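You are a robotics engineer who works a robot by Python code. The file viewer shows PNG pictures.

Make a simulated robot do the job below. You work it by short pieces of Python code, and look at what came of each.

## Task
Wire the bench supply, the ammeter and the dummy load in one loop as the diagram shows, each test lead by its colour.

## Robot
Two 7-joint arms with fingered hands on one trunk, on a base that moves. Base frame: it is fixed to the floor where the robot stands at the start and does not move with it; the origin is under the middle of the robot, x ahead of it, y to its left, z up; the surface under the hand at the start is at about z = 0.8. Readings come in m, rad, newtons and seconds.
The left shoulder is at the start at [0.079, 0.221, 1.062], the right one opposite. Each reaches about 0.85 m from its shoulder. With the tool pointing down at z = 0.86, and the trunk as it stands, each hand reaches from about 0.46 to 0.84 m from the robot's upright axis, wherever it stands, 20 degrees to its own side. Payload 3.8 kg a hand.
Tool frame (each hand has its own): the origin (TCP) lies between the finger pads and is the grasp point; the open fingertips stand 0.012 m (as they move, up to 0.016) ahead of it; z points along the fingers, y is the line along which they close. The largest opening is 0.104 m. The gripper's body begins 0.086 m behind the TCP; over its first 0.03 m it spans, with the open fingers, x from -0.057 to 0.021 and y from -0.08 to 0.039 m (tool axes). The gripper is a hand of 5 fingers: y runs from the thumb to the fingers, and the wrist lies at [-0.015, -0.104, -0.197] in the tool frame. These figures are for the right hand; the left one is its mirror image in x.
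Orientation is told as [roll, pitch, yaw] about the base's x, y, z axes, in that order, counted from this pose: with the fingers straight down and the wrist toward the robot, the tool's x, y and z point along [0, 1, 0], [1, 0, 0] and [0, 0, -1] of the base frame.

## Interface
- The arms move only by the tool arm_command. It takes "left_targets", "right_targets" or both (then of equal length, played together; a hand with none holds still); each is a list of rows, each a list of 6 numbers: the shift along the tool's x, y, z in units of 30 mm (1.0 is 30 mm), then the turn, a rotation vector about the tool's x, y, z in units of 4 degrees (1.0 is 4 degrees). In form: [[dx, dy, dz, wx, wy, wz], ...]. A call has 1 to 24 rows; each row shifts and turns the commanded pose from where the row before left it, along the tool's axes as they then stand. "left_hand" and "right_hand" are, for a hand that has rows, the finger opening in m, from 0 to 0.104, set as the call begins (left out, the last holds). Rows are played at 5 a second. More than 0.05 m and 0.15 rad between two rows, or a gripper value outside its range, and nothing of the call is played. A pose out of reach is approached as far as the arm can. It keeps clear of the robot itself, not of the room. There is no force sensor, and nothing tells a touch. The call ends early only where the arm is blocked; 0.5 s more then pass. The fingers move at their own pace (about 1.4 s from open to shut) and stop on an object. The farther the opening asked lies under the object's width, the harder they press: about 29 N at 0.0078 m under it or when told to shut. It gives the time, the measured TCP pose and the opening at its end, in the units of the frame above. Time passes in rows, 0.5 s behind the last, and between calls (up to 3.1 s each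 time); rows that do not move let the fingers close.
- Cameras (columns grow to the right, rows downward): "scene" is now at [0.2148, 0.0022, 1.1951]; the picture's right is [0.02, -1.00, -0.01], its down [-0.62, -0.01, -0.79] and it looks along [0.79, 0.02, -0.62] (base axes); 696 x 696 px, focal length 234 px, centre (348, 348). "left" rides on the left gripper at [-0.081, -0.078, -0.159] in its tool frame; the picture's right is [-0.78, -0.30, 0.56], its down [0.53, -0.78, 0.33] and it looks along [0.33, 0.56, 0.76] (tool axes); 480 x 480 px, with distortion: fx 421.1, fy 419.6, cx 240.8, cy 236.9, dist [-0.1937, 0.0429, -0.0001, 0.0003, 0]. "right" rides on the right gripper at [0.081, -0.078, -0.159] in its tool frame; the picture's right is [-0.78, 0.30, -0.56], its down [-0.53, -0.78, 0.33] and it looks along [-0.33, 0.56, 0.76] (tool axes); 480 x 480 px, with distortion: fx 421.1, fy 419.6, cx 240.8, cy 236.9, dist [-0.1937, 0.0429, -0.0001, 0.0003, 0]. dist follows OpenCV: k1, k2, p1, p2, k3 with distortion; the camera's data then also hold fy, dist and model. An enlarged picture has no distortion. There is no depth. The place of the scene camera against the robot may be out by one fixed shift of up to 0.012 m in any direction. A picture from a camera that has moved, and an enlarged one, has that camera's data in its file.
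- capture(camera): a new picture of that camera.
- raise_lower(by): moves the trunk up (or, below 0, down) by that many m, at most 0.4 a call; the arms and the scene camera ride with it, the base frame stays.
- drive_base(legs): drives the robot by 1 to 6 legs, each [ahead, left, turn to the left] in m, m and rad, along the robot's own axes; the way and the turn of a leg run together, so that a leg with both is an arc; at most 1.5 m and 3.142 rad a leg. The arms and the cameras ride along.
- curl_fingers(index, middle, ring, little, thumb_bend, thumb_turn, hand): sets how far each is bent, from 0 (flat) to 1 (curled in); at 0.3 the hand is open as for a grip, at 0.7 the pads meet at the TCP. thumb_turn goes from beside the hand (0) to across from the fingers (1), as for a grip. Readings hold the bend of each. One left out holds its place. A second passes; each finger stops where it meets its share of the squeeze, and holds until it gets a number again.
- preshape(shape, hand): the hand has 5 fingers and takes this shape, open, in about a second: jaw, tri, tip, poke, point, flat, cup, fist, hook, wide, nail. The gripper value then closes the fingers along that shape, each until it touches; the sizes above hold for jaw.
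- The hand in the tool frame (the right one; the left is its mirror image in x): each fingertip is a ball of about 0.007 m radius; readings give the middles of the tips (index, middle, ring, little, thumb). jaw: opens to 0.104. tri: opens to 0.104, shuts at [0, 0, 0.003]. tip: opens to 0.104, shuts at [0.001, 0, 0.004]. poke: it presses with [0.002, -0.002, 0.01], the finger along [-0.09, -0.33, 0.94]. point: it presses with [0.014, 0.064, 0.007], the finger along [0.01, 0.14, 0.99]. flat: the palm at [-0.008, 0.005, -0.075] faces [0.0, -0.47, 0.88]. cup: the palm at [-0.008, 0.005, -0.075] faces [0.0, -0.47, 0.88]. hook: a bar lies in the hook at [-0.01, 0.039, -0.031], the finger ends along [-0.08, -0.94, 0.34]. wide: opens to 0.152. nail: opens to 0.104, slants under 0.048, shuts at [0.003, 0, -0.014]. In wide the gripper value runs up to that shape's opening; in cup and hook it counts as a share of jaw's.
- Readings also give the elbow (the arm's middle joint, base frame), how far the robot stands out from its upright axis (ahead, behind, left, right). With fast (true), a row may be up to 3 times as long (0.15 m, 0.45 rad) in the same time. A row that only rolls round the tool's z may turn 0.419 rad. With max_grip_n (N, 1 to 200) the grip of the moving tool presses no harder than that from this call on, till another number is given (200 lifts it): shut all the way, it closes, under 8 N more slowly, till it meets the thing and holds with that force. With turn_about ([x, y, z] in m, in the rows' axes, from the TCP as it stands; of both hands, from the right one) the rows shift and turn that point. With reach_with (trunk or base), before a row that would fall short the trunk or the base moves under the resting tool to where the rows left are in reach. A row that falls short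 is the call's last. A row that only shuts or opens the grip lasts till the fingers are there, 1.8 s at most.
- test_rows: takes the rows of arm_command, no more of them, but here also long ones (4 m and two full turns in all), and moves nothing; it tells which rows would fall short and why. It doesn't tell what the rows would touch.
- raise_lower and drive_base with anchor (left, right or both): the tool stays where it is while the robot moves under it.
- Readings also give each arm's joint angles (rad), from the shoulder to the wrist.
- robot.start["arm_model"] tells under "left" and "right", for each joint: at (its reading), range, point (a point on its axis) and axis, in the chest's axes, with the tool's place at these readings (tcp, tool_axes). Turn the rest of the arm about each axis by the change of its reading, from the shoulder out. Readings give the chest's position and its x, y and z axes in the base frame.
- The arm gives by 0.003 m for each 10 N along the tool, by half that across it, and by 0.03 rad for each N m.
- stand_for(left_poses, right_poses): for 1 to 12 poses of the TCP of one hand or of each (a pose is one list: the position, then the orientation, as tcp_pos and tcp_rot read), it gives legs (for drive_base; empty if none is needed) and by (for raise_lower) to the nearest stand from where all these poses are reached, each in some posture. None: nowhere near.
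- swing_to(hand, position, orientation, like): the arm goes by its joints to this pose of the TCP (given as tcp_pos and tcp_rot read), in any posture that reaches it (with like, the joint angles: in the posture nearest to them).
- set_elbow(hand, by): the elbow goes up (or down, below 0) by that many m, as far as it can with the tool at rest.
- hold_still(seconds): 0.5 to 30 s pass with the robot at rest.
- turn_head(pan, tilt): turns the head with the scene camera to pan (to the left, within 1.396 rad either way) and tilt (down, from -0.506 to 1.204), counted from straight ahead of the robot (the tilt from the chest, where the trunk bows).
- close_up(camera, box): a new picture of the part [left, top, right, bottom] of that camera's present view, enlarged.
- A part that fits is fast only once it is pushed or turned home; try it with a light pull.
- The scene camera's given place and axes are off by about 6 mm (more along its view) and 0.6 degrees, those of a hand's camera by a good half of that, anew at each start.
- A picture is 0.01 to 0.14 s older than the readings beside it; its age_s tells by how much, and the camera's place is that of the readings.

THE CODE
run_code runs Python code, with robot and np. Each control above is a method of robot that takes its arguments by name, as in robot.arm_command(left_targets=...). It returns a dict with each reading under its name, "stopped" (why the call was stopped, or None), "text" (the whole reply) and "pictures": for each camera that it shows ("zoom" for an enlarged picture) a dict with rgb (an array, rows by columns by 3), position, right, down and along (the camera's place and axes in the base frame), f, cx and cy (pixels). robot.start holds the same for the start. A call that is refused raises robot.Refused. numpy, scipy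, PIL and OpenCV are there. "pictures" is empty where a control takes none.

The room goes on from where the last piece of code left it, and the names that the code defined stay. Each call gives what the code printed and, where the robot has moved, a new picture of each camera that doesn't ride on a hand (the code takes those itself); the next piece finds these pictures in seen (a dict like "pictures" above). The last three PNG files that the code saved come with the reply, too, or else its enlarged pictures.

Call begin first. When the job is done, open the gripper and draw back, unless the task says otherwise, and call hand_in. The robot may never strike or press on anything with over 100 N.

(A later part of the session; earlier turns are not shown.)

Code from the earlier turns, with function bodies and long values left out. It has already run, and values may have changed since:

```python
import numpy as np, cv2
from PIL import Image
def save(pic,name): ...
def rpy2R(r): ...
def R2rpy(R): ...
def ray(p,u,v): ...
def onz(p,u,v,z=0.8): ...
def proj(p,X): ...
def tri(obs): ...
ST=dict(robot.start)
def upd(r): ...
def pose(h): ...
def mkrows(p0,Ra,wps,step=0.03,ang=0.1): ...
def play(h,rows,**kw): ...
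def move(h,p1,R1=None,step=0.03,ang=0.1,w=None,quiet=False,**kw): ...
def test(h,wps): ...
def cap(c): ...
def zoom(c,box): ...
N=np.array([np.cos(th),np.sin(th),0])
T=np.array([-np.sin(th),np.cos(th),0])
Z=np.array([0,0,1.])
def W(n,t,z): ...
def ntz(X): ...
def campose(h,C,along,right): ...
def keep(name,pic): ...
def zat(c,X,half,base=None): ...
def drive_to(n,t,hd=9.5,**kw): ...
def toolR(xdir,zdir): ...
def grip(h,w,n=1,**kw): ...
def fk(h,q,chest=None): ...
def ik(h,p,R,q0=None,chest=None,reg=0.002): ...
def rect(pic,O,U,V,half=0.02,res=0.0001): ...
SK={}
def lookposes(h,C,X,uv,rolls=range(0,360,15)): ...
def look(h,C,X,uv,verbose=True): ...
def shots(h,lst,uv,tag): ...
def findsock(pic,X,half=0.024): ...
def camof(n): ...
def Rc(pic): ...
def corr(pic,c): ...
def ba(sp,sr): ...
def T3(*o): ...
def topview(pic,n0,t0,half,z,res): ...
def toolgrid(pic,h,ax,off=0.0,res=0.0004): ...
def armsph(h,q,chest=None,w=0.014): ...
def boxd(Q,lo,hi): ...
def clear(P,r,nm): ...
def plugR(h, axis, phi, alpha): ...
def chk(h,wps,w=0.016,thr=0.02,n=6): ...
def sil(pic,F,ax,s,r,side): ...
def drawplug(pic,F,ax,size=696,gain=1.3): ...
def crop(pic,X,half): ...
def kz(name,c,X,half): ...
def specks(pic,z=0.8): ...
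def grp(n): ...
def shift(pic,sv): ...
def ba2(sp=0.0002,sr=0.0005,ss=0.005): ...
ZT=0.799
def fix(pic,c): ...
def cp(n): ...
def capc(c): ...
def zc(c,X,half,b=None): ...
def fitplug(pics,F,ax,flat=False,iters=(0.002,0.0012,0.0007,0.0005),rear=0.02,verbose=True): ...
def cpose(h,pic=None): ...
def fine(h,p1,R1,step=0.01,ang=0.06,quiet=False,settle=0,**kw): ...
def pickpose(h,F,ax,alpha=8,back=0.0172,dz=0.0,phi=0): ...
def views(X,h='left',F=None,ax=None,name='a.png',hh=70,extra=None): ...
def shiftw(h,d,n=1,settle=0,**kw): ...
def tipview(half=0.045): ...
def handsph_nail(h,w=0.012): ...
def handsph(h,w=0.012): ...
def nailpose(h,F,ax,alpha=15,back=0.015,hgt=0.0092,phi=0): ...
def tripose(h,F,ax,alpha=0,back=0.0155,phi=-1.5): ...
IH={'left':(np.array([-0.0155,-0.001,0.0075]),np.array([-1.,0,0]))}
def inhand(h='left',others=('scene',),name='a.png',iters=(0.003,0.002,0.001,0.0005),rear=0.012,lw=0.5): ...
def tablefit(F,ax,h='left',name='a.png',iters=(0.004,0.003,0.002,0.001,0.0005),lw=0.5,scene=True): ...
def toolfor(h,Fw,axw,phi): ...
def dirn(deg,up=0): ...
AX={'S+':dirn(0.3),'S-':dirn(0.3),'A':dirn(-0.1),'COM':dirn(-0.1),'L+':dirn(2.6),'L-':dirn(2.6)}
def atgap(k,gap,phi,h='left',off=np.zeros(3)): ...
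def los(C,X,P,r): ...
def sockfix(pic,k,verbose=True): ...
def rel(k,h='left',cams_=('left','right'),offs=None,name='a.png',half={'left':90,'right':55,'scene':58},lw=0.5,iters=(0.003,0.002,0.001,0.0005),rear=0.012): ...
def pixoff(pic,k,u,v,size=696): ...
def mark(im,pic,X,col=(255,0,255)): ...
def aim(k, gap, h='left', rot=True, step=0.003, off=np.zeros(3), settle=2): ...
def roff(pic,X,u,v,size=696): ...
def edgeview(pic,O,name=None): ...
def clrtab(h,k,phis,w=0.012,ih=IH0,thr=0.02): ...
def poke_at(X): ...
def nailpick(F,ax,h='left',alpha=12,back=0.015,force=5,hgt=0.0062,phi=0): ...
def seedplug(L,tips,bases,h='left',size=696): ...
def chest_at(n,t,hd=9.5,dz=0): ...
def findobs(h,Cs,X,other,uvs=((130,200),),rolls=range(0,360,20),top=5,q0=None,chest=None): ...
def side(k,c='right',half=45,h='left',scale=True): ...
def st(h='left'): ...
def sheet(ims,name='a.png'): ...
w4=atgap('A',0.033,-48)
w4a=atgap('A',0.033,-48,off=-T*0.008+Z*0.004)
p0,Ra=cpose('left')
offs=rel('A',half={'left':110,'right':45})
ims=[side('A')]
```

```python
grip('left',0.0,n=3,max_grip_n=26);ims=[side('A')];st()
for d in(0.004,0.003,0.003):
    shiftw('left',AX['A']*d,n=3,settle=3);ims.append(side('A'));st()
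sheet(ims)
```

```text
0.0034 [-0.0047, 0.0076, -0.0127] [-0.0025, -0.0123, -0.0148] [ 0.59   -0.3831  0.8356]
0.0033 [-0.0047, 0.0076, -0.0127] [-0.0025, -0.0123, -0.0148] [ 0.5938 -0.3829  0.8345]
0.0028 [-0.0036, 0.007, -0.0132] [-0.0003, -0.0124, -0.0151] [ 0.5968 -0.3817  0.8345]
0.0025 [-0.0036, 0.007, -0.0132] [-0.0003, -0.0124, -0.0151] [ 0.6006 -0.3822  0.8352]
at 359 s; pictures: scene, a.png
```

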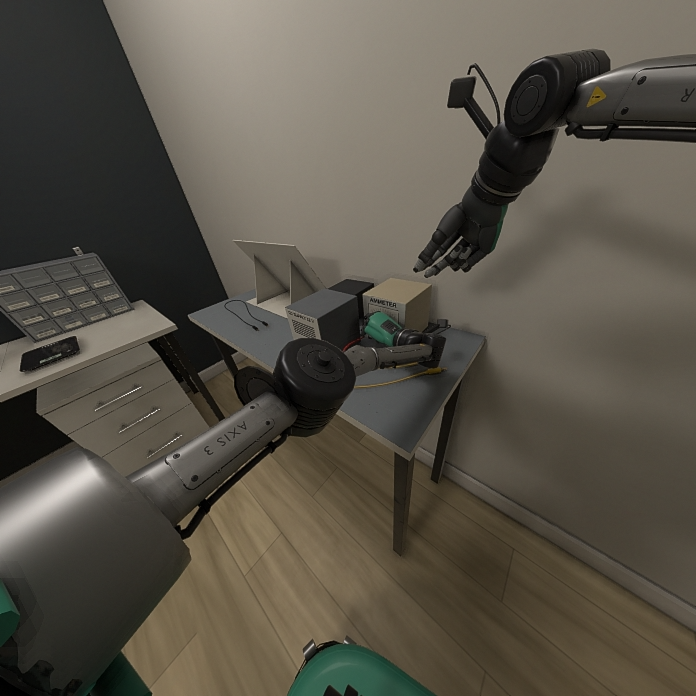

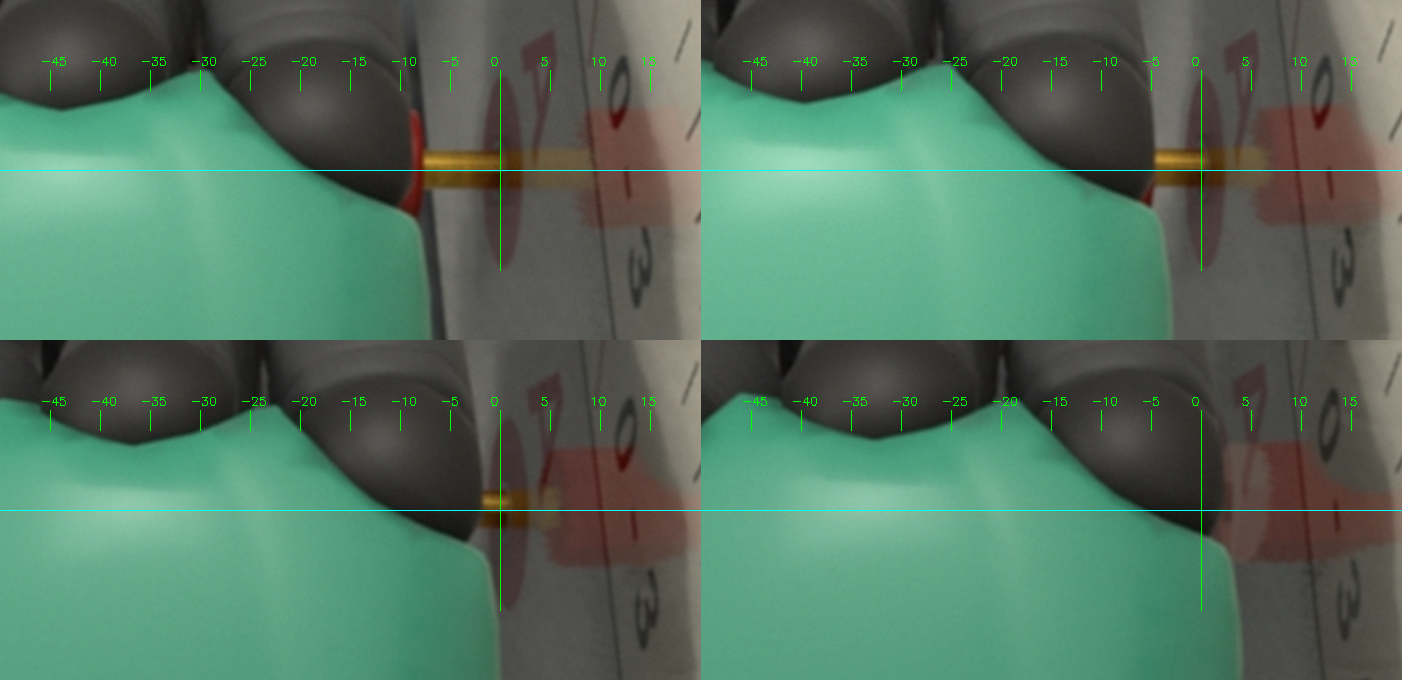

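```python
ims=[]
shiftw('left',AX['A']*0.003,n=3,settle=3);ims.append(side('A'));st()
shiftw('left',-AX['A']*0.003,n=2,settle=1);st()
grip('left',0.020);grip('left',0.020,n=2);ims.append(side('A'));st()
p,R=cpose('left')
shiftw('left',-R[:,2]*0.025,n=5,settle=1);ims.append(side('A'));st()
sheet(ims)
```

```text
0.0028 [-0.0036, 0.007, -0.0132] [-0.0023, -0.0123, -0.0152] [ 0.6011 -0.3806  0.8351]
0.0028 [-0.0036, 0.007, -0.0132] [-0.0023, -0.0123, -0.0152] [ 0.6015 -0.3819  0.8353]
0.0202 [-0.0032, 0.0167, -0.0131] [-0.0023, -0.0176, -0.014] [ 0.6014 -0.3816  0.8365]
0.0202 [-0.0032, 0.0167, -0.0131] [-0.0023, -0.0176, -0.014] [ 0.5958 -0.3998  0.8522]
at 365 s; pictures: scene, a.png
```

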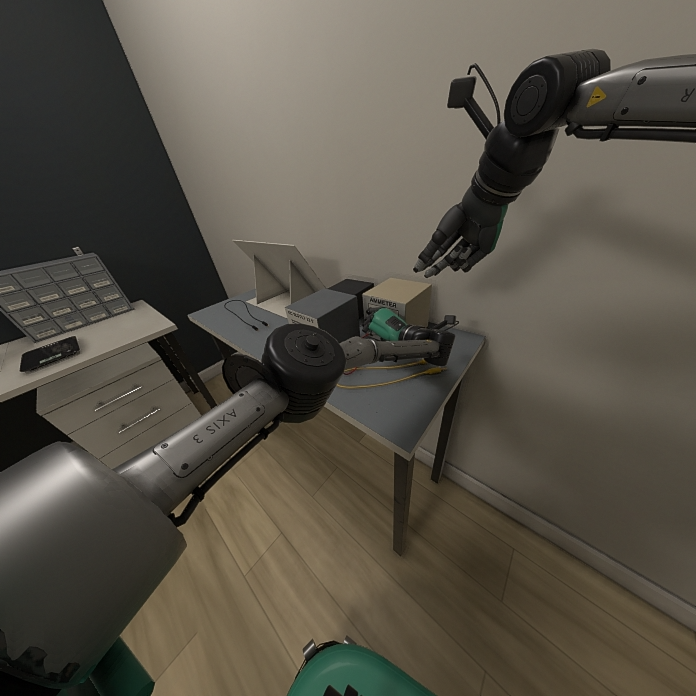

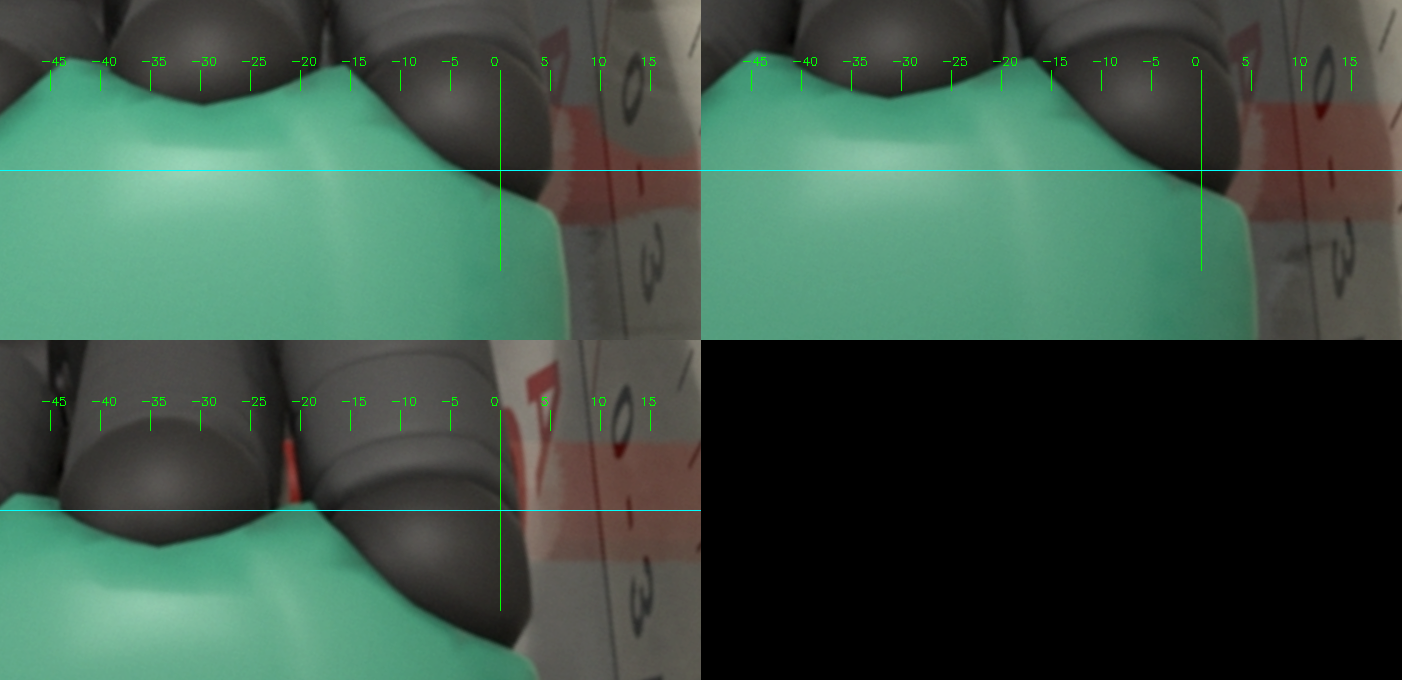

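```python
shiftw('left',-N*0.04-T*0.03+Z*0.04,n=5,settle=1);st()
offs.pop('ref');a=side('A');offs.pop('ref')
b=zc('left',SK['A']-N*0.015,70)
Image.fromarray(a).save('a.png');save(b,'b.png')
```

```text
0.0202 [-0.0032, 0.0167, -0.0131] [-0.0023, -0.0176, -0.014] [ 0.5555 -0.4295  0.8912]
at 366 s; pictures: scene, a.png, b.png
```

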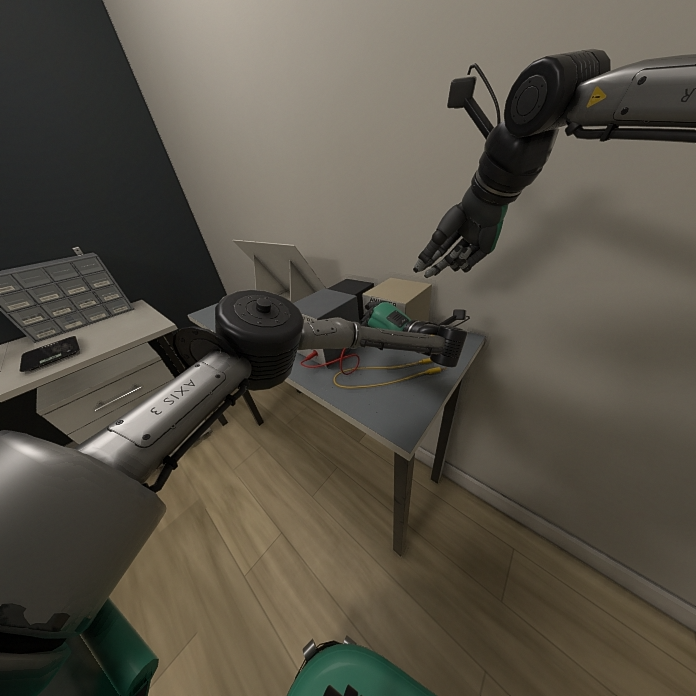

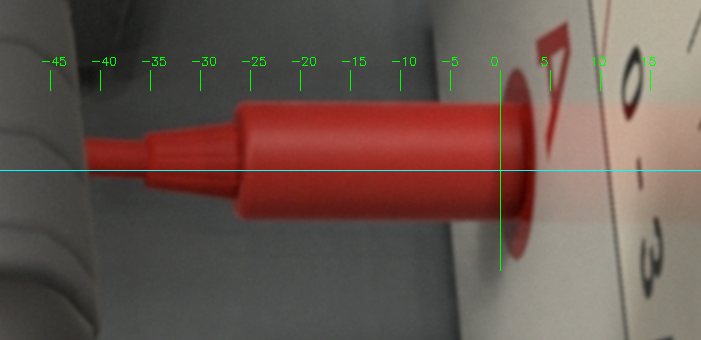

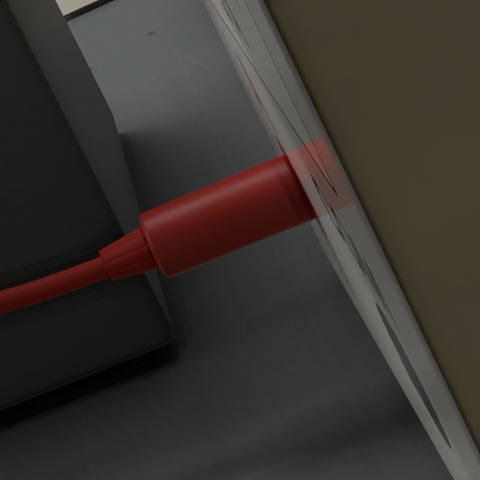

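```python
p,R=pose('right');move('right',p+Z*0.06-T*0.30-N*0.03,R)
Ry=plugR('left',dirn(-42),0,0)
w=[(W(0.53,-0.50,0.96),plugR('left',dirn(-10),-25,10)),(W(0.56,-0.54,0.93),Ry)]
chk('left',w)
for p,R in w:move('left',p,R)
upd(robot.preshape(shape='tri',hand='left'));grip('left',0.024)
a=capc('left');b=zc('scene',W(0.52,-0.5,0.8),70)
Image.fromarray(np.hstack([rect(q,W(0.52,-0.51,ZT+.005),-T,-N,0.16,0.0005) for q in(a,b)])).save('a.png')
```

```text
right at [ 0.6305 -0.7783  1.128 ] err [-0.0006  0.0013 -0.0006] rot err deg [ 0.02 -0.11  0.  ] w 0.0204
chk {} q [ 1.97  0.5  -1.6   1.36  1.05 -1.54  1.42]
left at [ 0.6057 -0.4054  0.9608] err [0.0004 0.0003 0.0008] rot err deg [-0.08 -0.18 -0.32] w 0.0202
left at [ 0.6417 -0.4401  0.9302] err [0.0003 0.0001 0.0002] rot err deg [0.09 0.35 0.37] w 0.0202
at 376 s; pictures: scene, a.png
```

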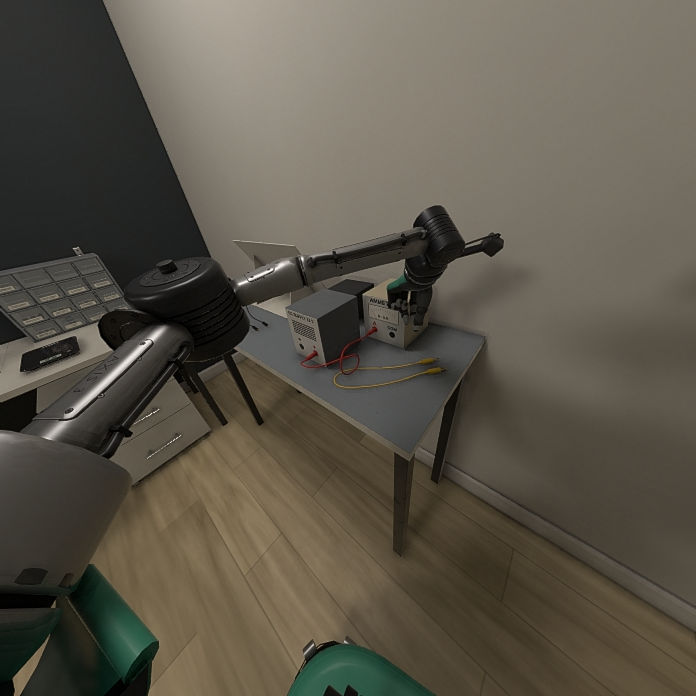

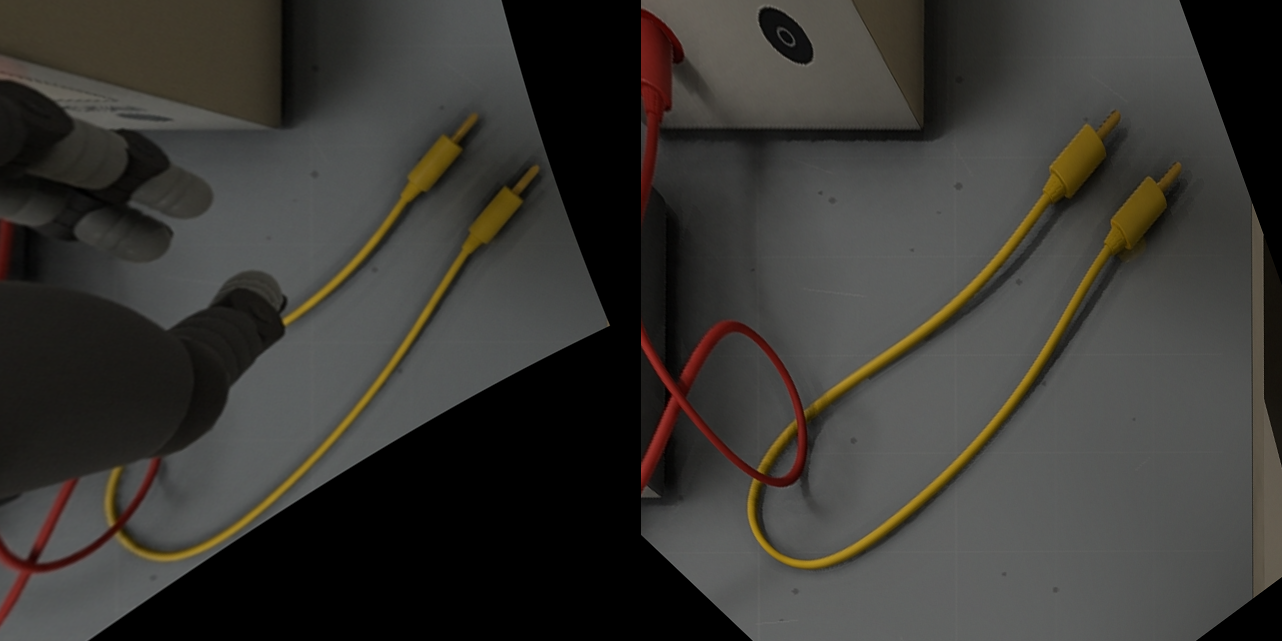

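```python
F=W(0.6085,-0.5765,ZT+.006);ax=dirn(-40.6)
Pg,Rg=tripose('left',F,ax)
chk('left',[(Pg+Z*0.04,Rg),(Pg+Z*0.002,Rg)],w=0.024,thr=0.03)
fine('left',Pg+Z*0.035,Rg,step=0.02,settle=2)
F,ax=tablefit(F,ax)
```

```text
chk {'amm': (0.0152, 'middle'), 'table': (0.0028, 'thumb')} q [ 1.78  0.31 -1.69  1.14  0.92 -1.37  1.54]
left ntz [ 0.5965 -0.567   0.848 ] err mm [-0.18 -0.55  1.21] rot [-0.2   0.12 -0.36] w 0.0238
fit F [ 0.6089 -0.5758  0.805 ] tip [ 0.6226 -0.5874  0.805 ] ax [ 0.7633 -0.6461  0.    ] n 44 med res mm 0.025863920360860427 dr [ 0.     -0.0001]
at 377 s; pictures: scene, a.png
```

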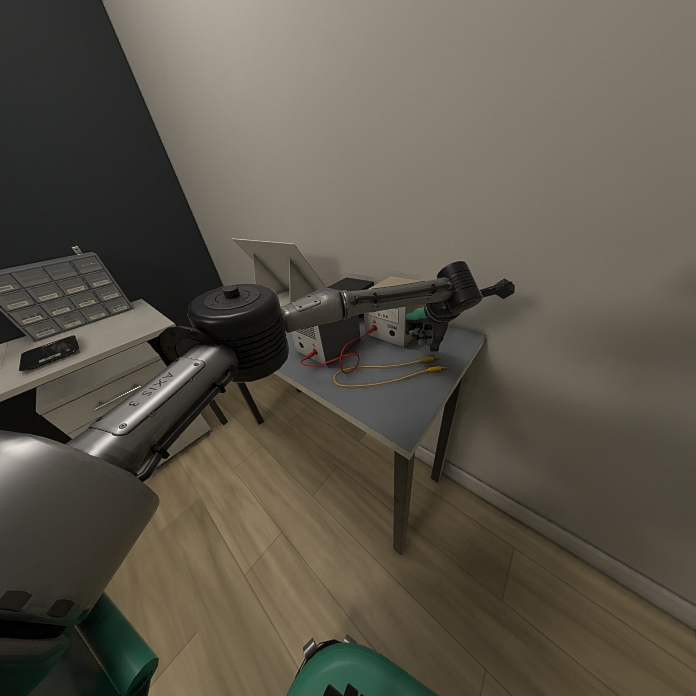

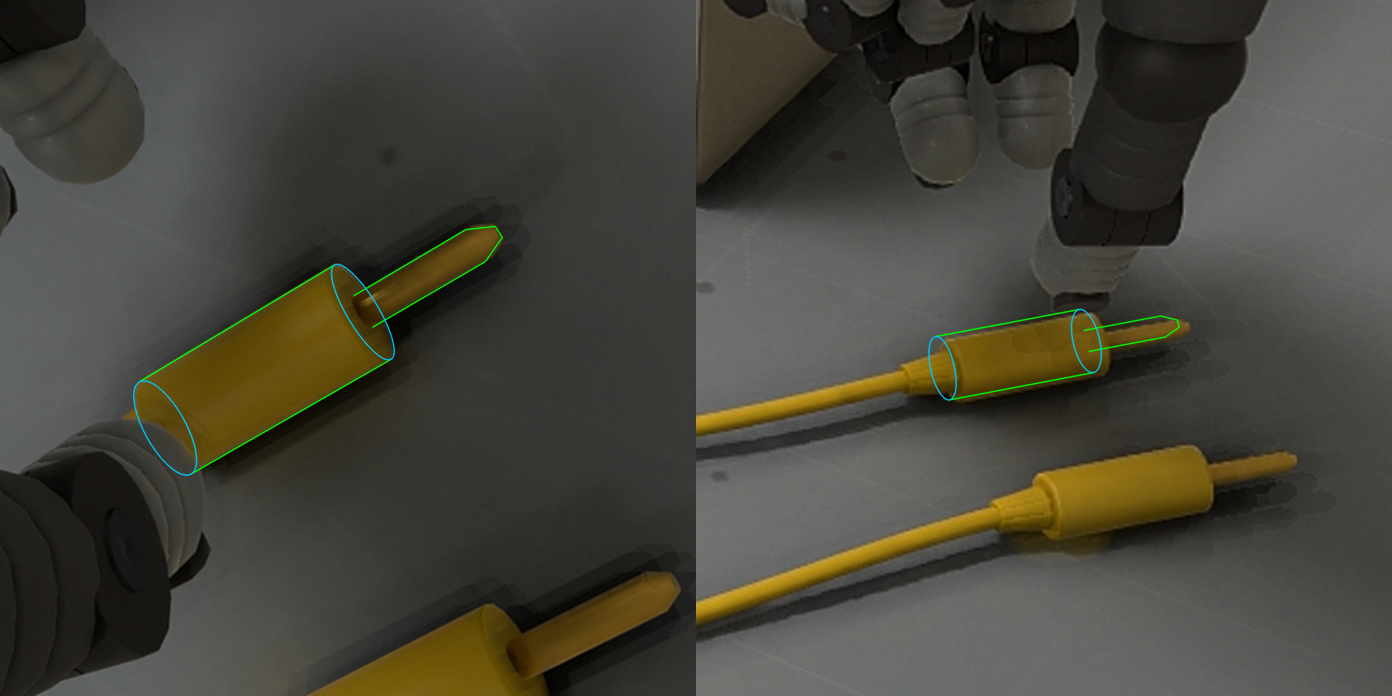

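```python
def tripick(F,ax,h='left'):
    Pg,Rg=tripose(h,F,ax);Pg=Pg-Z*0.0015;p0,Ra=cpose(h)
    play(h,mkrows(p0,Ra,[(Pg+Z*0.022,Rg)],0.008,0.05)+mkrows(Pg+Z*0.022,Rg,[(Pg+Z*0.006,Rg)],0.006)+mkrows(Pg+Z*0.006,Rg,[(Pg,Rg)],0.002)+[[0.]*6]*2)
    grip(h,0.0,max_grip_n=4);grip(h,0.0,n=3)
    p,R=cpose(h);IH[h]=(R.T@(F-p),R.T@ax);print('err',ntz(p-Pg)*1e3)
    shiftw(h,Z*0.009,n=4,settle=2);print(ST[h+'_width'],ST[h+'_fingertips'][0],ST[h+'_fingertips'][4],ntz(cpose(h)[0]))
tripick(F,ax)
w=toolfor('left',W(0.565,-0.53,0.812),dirn(-35),-1.5)
chk('left',[w],thr=0.03)
L=views(F,name='b.png')
if ST['left_width']>0.002:
    move('left',*w,step=0.006,ang=0.03);st()
    L=views(W(0.56,-0.525,0.81),name='a.png')
```

```text
err [ 1.4219 -0.0458  3.0691]
0.0041 [-0.0093, 0.0074, 0.0052] [-0.0004, -0.0133, 0.0027] [ 0.5975 -0.565   0.8197]
chk {'table': (0.0076, 'thumb'), 'amm': (0.0096, 'index')} q [ 1.81  0.51 -1.71  1.37  0.92 -1.45  1.65]
left at [ 0.632  -0.4217  0.8213] err [-0.0001  0.0008  0.0009] rot err deg [-0.04  0.07 -0.28] w 0.0041
0.0041 [-0.0093, 0.0074, 0.0052] [0.0012, -0.0128, 0.0035] [ 0.5525 -0.5207  0.8214]
at 386 s; pictures: scene, b.png, a.png
```

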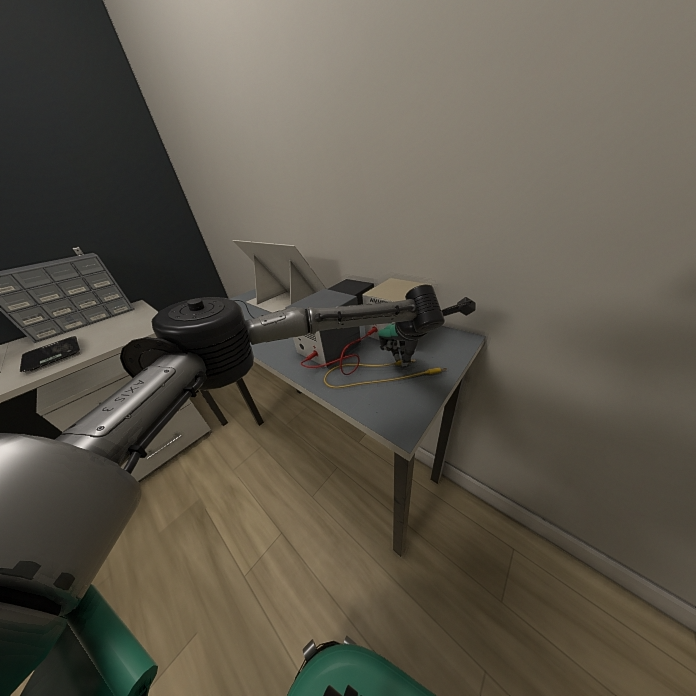

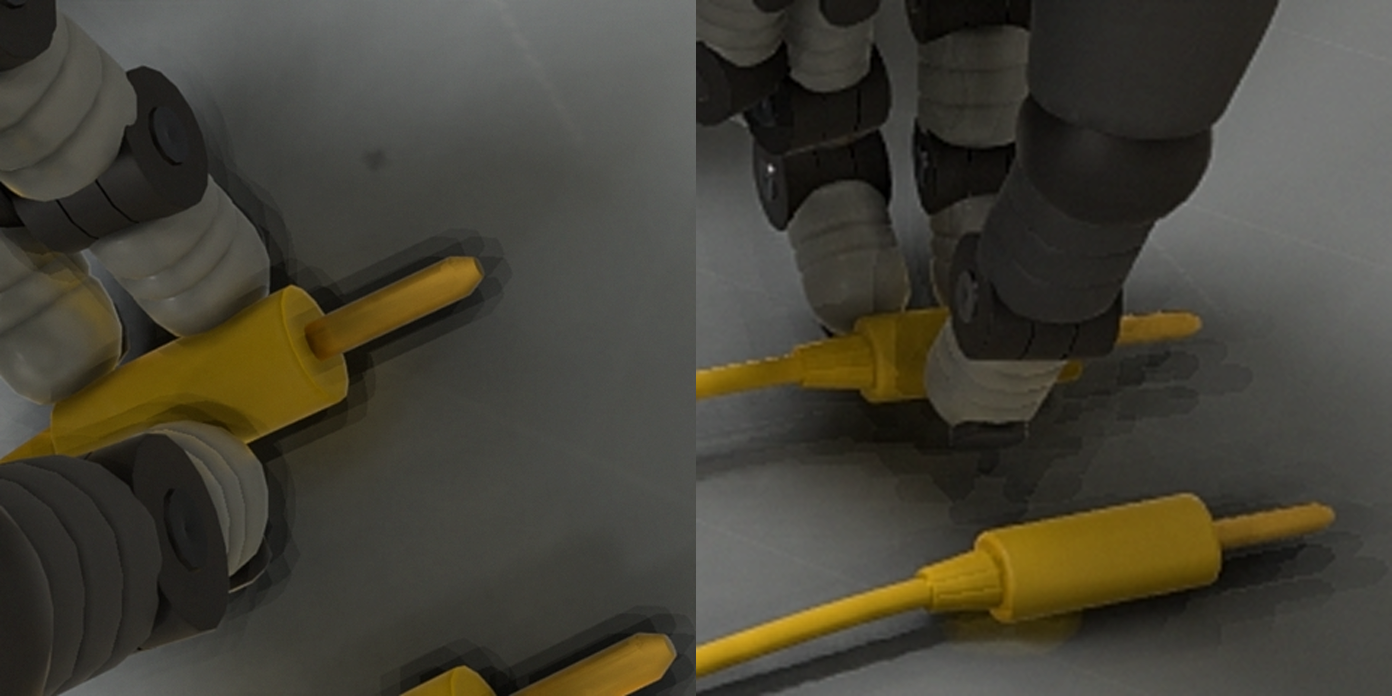

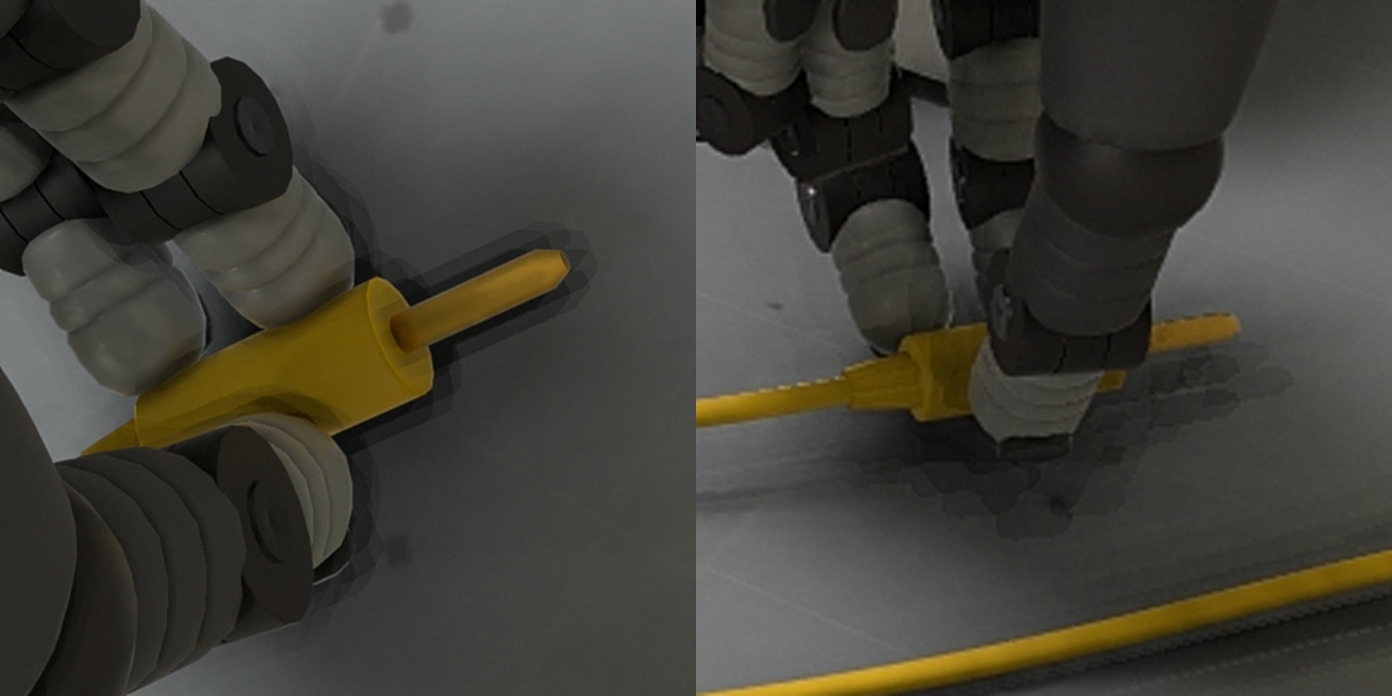

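```python
def setdown(h='left',z=0.8138):
    p,R=cpose(h);shiftw(h,Z*(z-p[2]),n=3,settle=2)
    grip(h,0.024);grip(h,0.024,n=2)
    p,R=cpose(h);F=p+R@IH[h][0];ax=R@IH[h][1];ax[2]=0;ax/=np.linalg.norm(ax);F[2]=ZT+.006
    shiftw(h,Z*0.03,n=4);return F,ax
F,ax=setdown()
shiftw('left',Z*0.03-N*0.04-T*0.03,n=3)
upd(robot.preshape(shape='nail',hand='left'));grip('left',0.024)
Pg,Rg=nailpose('left',F,ax,15)
chk('left',[(Pg+Z*0.032,Rg),(Pg+Z*0.003,Rg)],w=0.024,thr=0.03)
fine('left',Pg+Z*0.032,Rg,step=0.015,settle=2)
F,ax=tablefit(F,ax)
```

```text
chk {'amm': (0.0268, 'index'), 'table': (0.0022, 'index')} q [ 1.73  0.68 -1.69  1.54  0.82 -1.23  1.83]
left ntz [ 0.5524 -0.5215  0.8253] err mm [-0.01 -0.73 -0.5 ] rot [-0.01  0.04  0.06] w 0.024
fit F [ 0.5591 -0.5271  0.805 ] tip [ 0.5716 -0.5399  0.805 ] ax [ 0.6979 -0.7162 -0.    ] n 43 med res mm 0.051896618608867545 dr [-0.0002  0.0002]
at 396 s; pictures: scene, a.png
```

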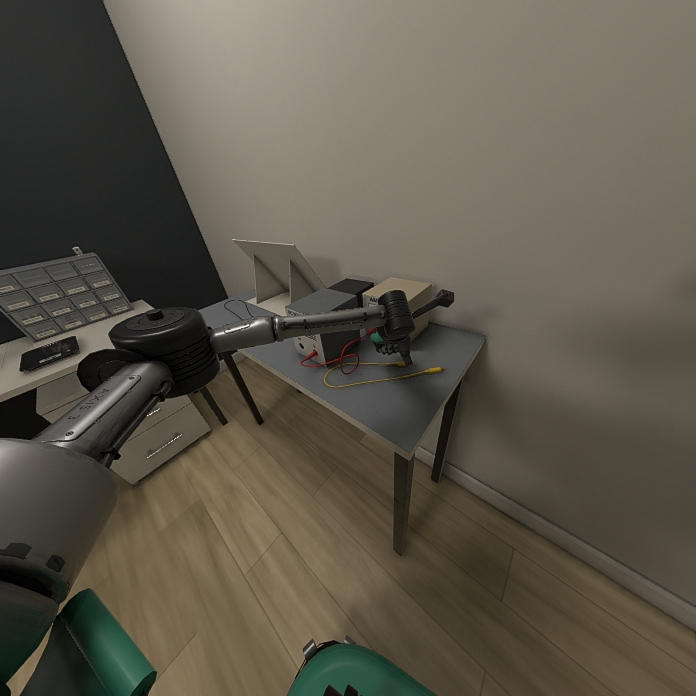

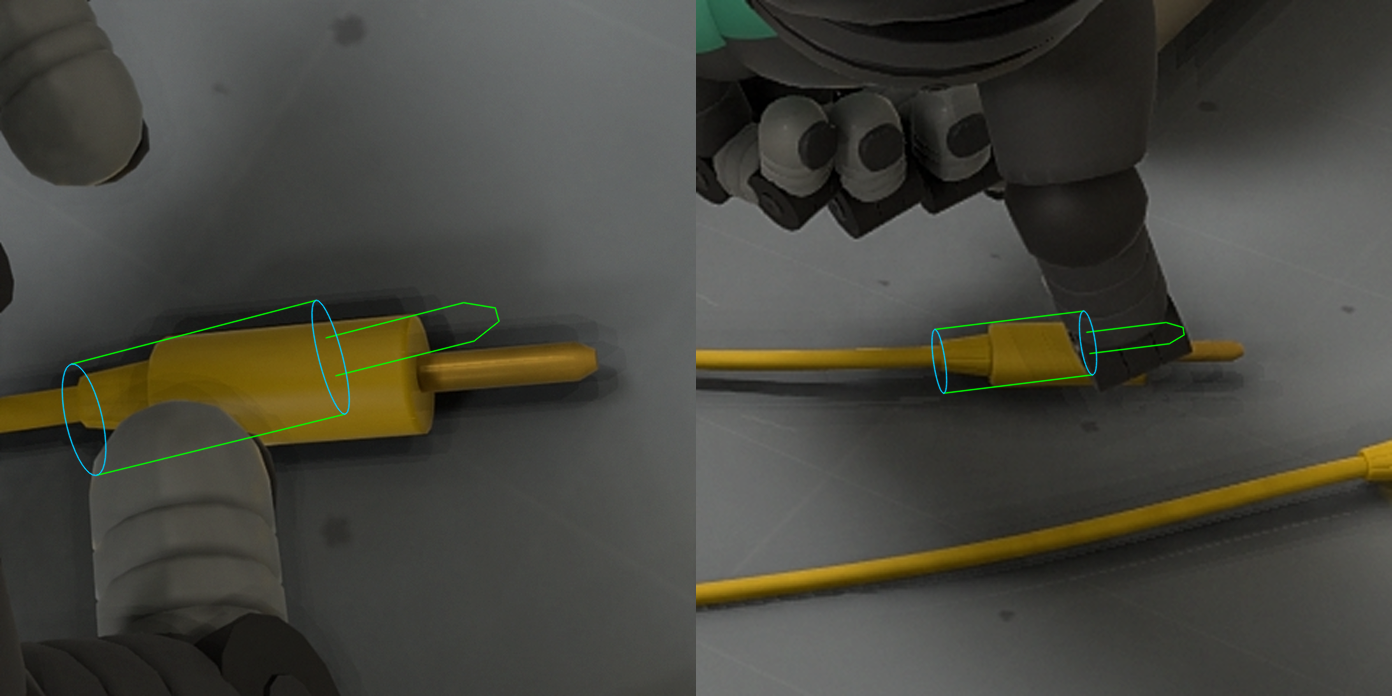

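```python
def coarse(pic,F,ax,black=False,rng=0.02,da=40):
    res=0.0004;half=0.06;im=rect(pic,F,-T,-N,half,res).astype(np.float32);k=im.shape[0]//2
    sat=(im[...,0]-im[...,2])/(im.sum(2)+20)
    m=np.clip(sat/0.2,0,1)
    if black:
        g=im.mean(2);m=np.maximum(m,np.clip((np.median(g[g>0])*0.65-g)/10,0,1)*(g>0))
    a0=np.degrees(np.arctan2(ax@T,ax@N));best=None;hh=int(0.036/res);yy,xx=np.mgrid[-hh:hh+1,-hh:hh+1]*res
    for a in np.arange(a0-da,a0+da+1,2):
        c,s=np.cos(np.radians(a)),np.sin(np.radians(a));al=-yy*c-xx*s;la=np.abs(yy*s-xx*c)
        ins=((al>0)&(al<0.018)&(la<0.002))*3.0+((al<=0)&(al>-0.028)&(la<0.006))*1.0
        out=((al>0.002)&(al<0.022)&(la>0.003)&(la<0.008))*1.0+((al<=0)&(al>-0.028)&(la>0.008)&(la<0.011))*1.0+((al>0.019)&(al<0.024)&(la<0.003))*2.0
        sc=cv2.filter2D(m,-1,(ins-out).astype(np.float32));w=int(rng/res);sub=sc[k-w:k+w+1,k-w:k+w+1];y,x=np.unravel_index(sub.argmax(),sub.shape)
        if best is None or sub.max()>best[0]:best=(sub.max(),F-T*(x-w)*res-N*(y-w)*res,dirn(a))
    return best[1],best[2]
def tablefit(F,ax,h='left',name='a.png',iters=(0.0015,0.001,0.0005),lw=0.5,black=False,rng=0.02,da=40):
    global lastL
    F=F.copy();F[2]=ZT+0.006
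    F,ax=coarse(zc(h,F-ax*0.004,110),F,ax,black,rng,da)
    a=zc(h,F-ax*0.004,70);a['lw']=lw
    F,ax=fitplug([a],F,ax,flat=True,iters=iters);b=crop(zc('scene',F,58),F-ax*0.008,150);lastL=[a,b]
    Image.fromarray(np.hstack([drawplug(q,F,ax) for q in lastL])).save(name);return F,ax
F,ax=tablefit(F,ax,name='b.png')
Pg,Rg=nailpose('left',F,ax,15)
chk('left',[(Pg+Z*0.032,Rg),(Pg+Z*0.003,Rg)],w=0.024,thr=0.03)
fine('left',Pg+Z*0.03,Rg,step=0.015,settle=2)
F,ax=tablefit(F,ax)
b=zc('scene',W(0.52,-0.5,0.8),70);Image.fromarray(rect(b,W(0.52,-0.51,ZT+.004),-T,-N,0.16,0.0005)).save('b.png')
```

```text
fit F [ 0.5624 -0.5363  0.805 ] tip [ 0.5726 -0.5511  0.805 ] ax [ 0.5696 -0.8219 -0.    ] n 44 med res mm 0.011704241218170364 dr [ 0.0001 -0.0001]
chk {'amm': (0.013, 'index'), 'table': (0.0022, 'index')} q [ 1.71  0.76 -1.66  1.55  0.92 -0.98  1.45]
left ntz [ 0.5552 -0.5233  0.8235] err mm [ 1.26  0.95 -0.31] rot [0.03 0.1  0.06] w 0.024
fit F [ 0.5642 -0.5361  0.805 ] tip [ 0.5744 -0.5509  0.805 ] ax [ 0.5692 -0.8222 -0.    ] n 44 med res mm 0.011655192747240008 dr [ 0.0001 -0.0001]
at 398 s; pictures: scene, a.png, b.png
```

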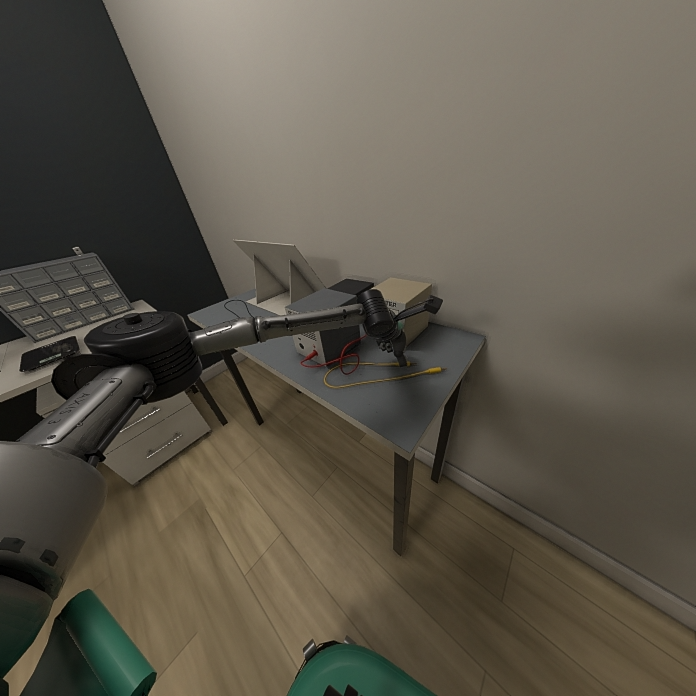

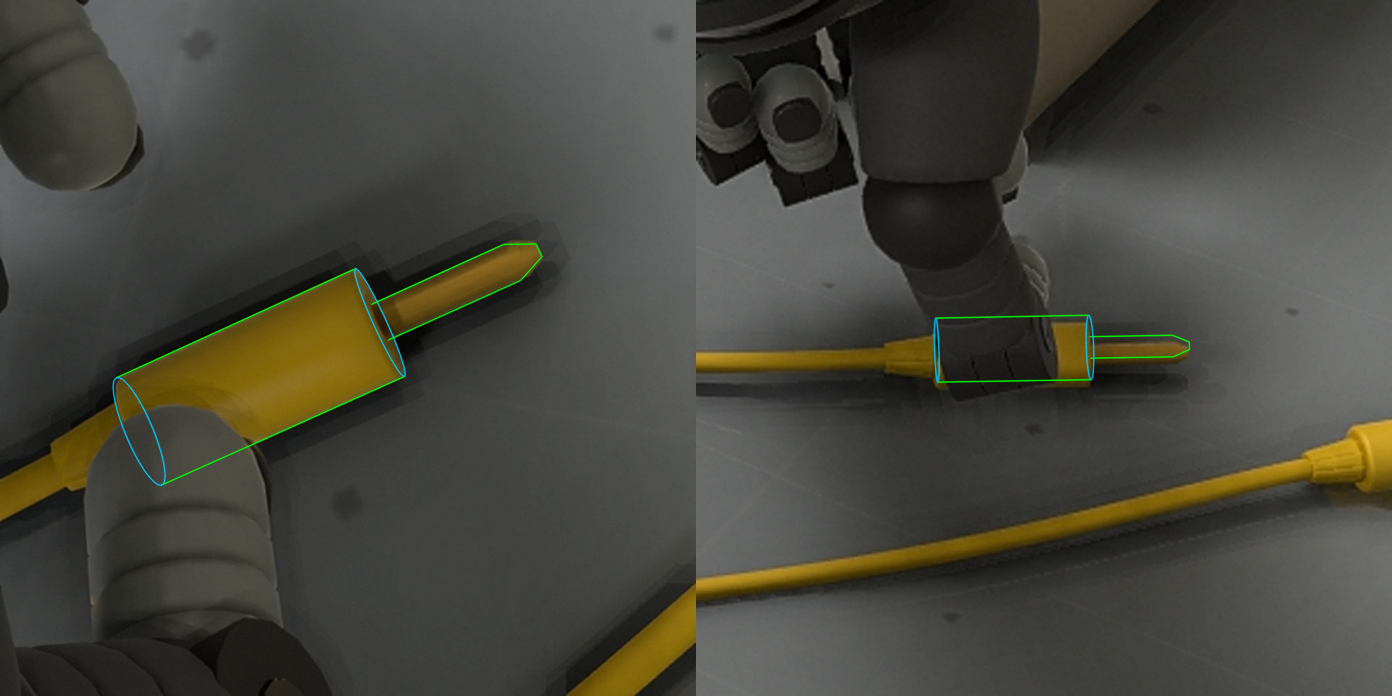

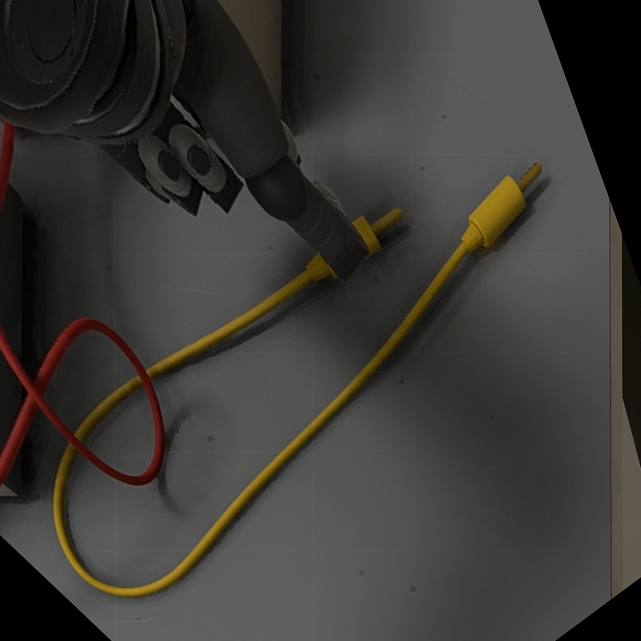

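```python
nailpick(F,ax,alpha=15)
grip('left',0.0,n=4,max_grip_n=10);grip('left',0.0,n=4,max_grip_n=16);st()
IH['left']=(np.array([-0.018,-0.003,-0.0085]),np.array([-0.968,-0.03,0.25]))
F,ax,L=inhand(iters=(0.002,0.0015,0.001,0.0005))
```

```text
down err mm [-1.3961  0.0777  0.9454]
0.0067 [-0.0043, 0.0093, -0.0143] [-0.0026, -0.0123, -0.015] err [-2.0007 -0.4784  2.6633]
0.0071 [-0.0033, 0.0101, -0.0141] [-0.0026, -0.0123, -0.015] [ 0.5548 -0.5255  0.8064]
0.005 [-0.0038, 0.0091, -0.0132] [-0.0026, -0.0123, -0.015] [ 0.5548 -0.5255  0.8061]
fit F [ 0.5605 -0.5385  0.8156] tip [ 0.5685 -0.5546  0.8165] ax [ 0.4463 -0.8933  0.0529] n 88 med res mm 0.02771823912264973 dr [ 0.     -0.0001]
in hand F [-0.0159 -0.0028 -0.0056] ax [-0.9687 -0.1444  0.2022] tip [-0.0333 -0.0054 -0.0019]
at 405 s; pictures: scene, a.png
```

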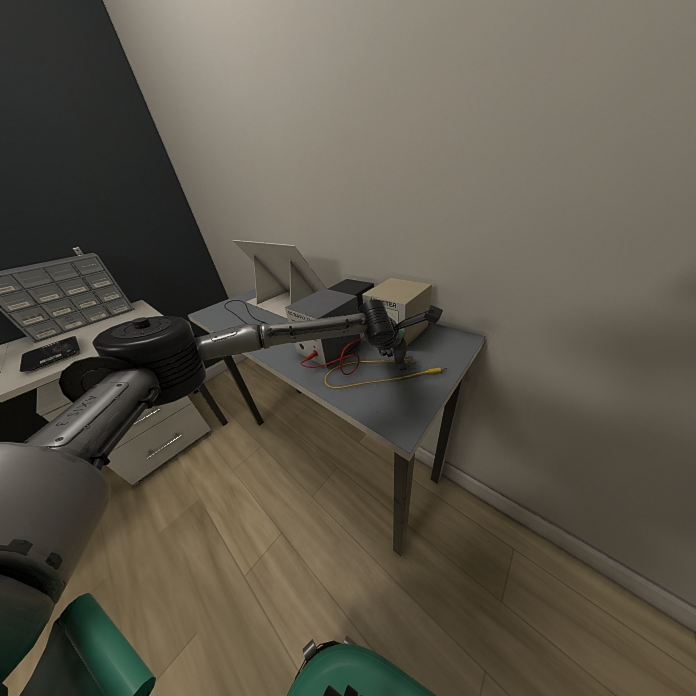

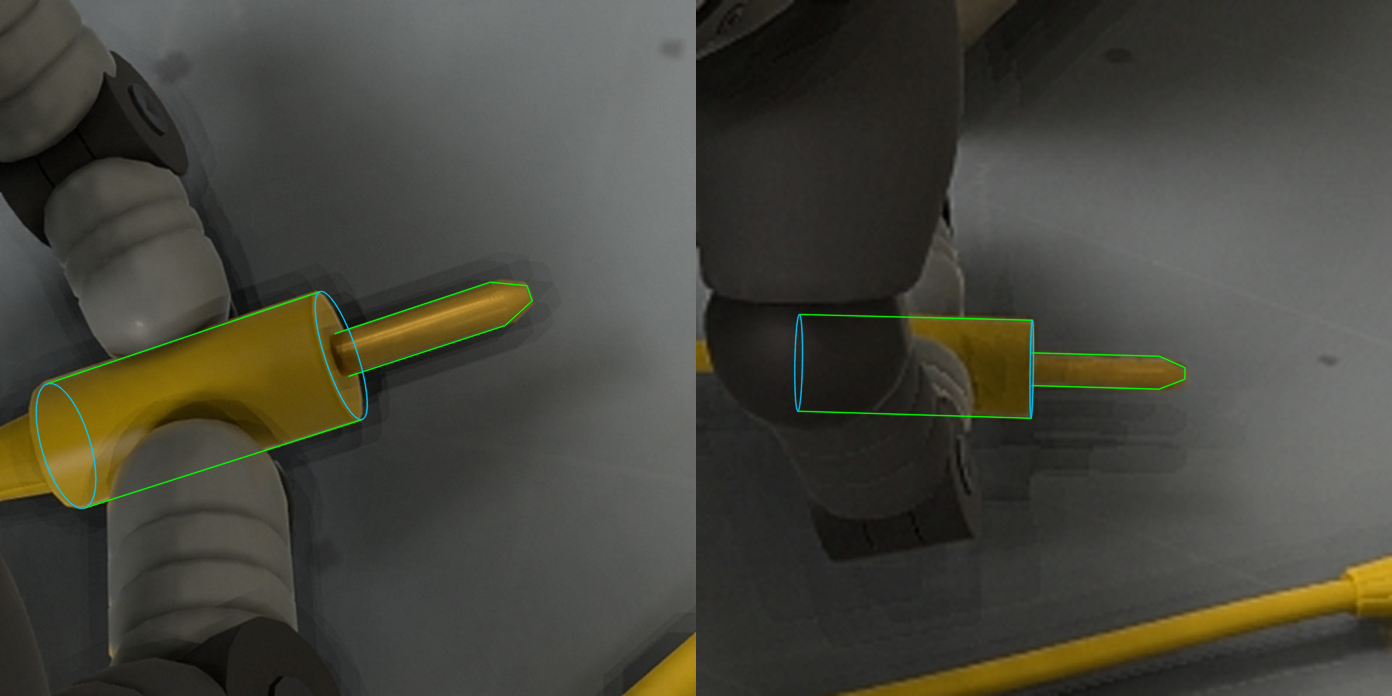

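```python
IH['left']=(np.array([-0.0172,-0.0038,-0.0078]),np.array([-0.972,-0.10,0.21]))
PHI=-5
w=[toolfor('left',W(0.555,-0.525,0.84),dirn(-50),0),toolfor('left',W(0.555,-0.48,0.845),dirn(-20),-3),atgap('COM',0.032,PHI)]
chk('left',w+[atgap('COM',-0.018,PHI)],w=0.007)
for p,R in w:move('left',p,R,step=0.008,ang=0.06)
qL,e=ik('left',*atgap('COM',0.003,PHI))
oC=findobs('right',[W(0.55,-0.82,0.89),W(0.55,-0.80,0.94)],SK['COM']-N*0.004,armsph('left',qL),top=6,rolls=range(0,360,15))
print(ST['right_joint angles'])
```

```text
chk {'table': (0.0145, 'index'), 'amm': (0.0049, 'thumb')} q [ 1.75  0.23 -1.66  0.77  0.85 -1.57  2.05]
left at [ 0.6248 -0.4134  0.8285] err [ 0.0011  0.001  -0.0002] rot err deg [-0.07 -0.11 -0.06] w 0.0049
left at [ 0.6123 -0.3772  0.8353] err [ 0.0004 -0.001   0.0014] rot err deg [ 0.21 -0.19 -0.06] w 0.005
left at [ 0.6158 -0.3512  0.8277] err [-0.001   0.0006 -0.0002] rot err deg [-0.32  0.36 -0.33] w 0.005
    4.28 cam [ 0.55 -0.82  0.89] tcp [ 0.521  -0.627   0.9002] [ 1.62  0.66 -1.72  1.72 -0.46 -0.01 -1.04] (0.0334, 'index') other 0.032 los 0.0158
    5.13 cam [ 0.55 -0.82  0.89] tcp [ 0.5136 -0.6281  0.8835] [ 1.11  0.61 -1.17  1.7  -1.79  0.26 -0.35] (0.0186, 'middle') other 0.048 los 0.0158
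    5.22 cam [ 0.55 -0.8   0.94] tcp [ 0.5115 -0.6158  0.8874] [ 1.12  0.56 -1.11  1.7  -2.03  0.45 -0.43] (0.0241, 'ring') other 0.041 los 0.0157
    6.51 cam [ 0.55 -0.8   0.94] tcp [ 0.6144 -0.6499  0.8327] [ 1.78  0.28 -2.26  0.84 -2.28 -0.73 -1.42] (0.017, 'thumb') other 0.119 los 0.0157
    6.66 cam [ 0.55 -0.8   0.94] tcp [ 0.6289 -0.6492  0.8439] [ 1.79  0.23 -2.28  0.73 -2.33 -0.8  -1.56] (0.0263, 'thumb') other 0.107 los 0.0157
    6.71 cam [ 0.55 -0.8   0.94] tcp [ 0.64   -0.647   0.8583] [ 1.82  0.19 -2.31  0.66 -2.38 -0.85 -1.72] (0.0395, 'thumb') other 0.091 los 0.0157
[2.328, 1.021, -1.496, 1.707, -1.225, 1.44, -1.791]
at 411 s; pictures: scene
```

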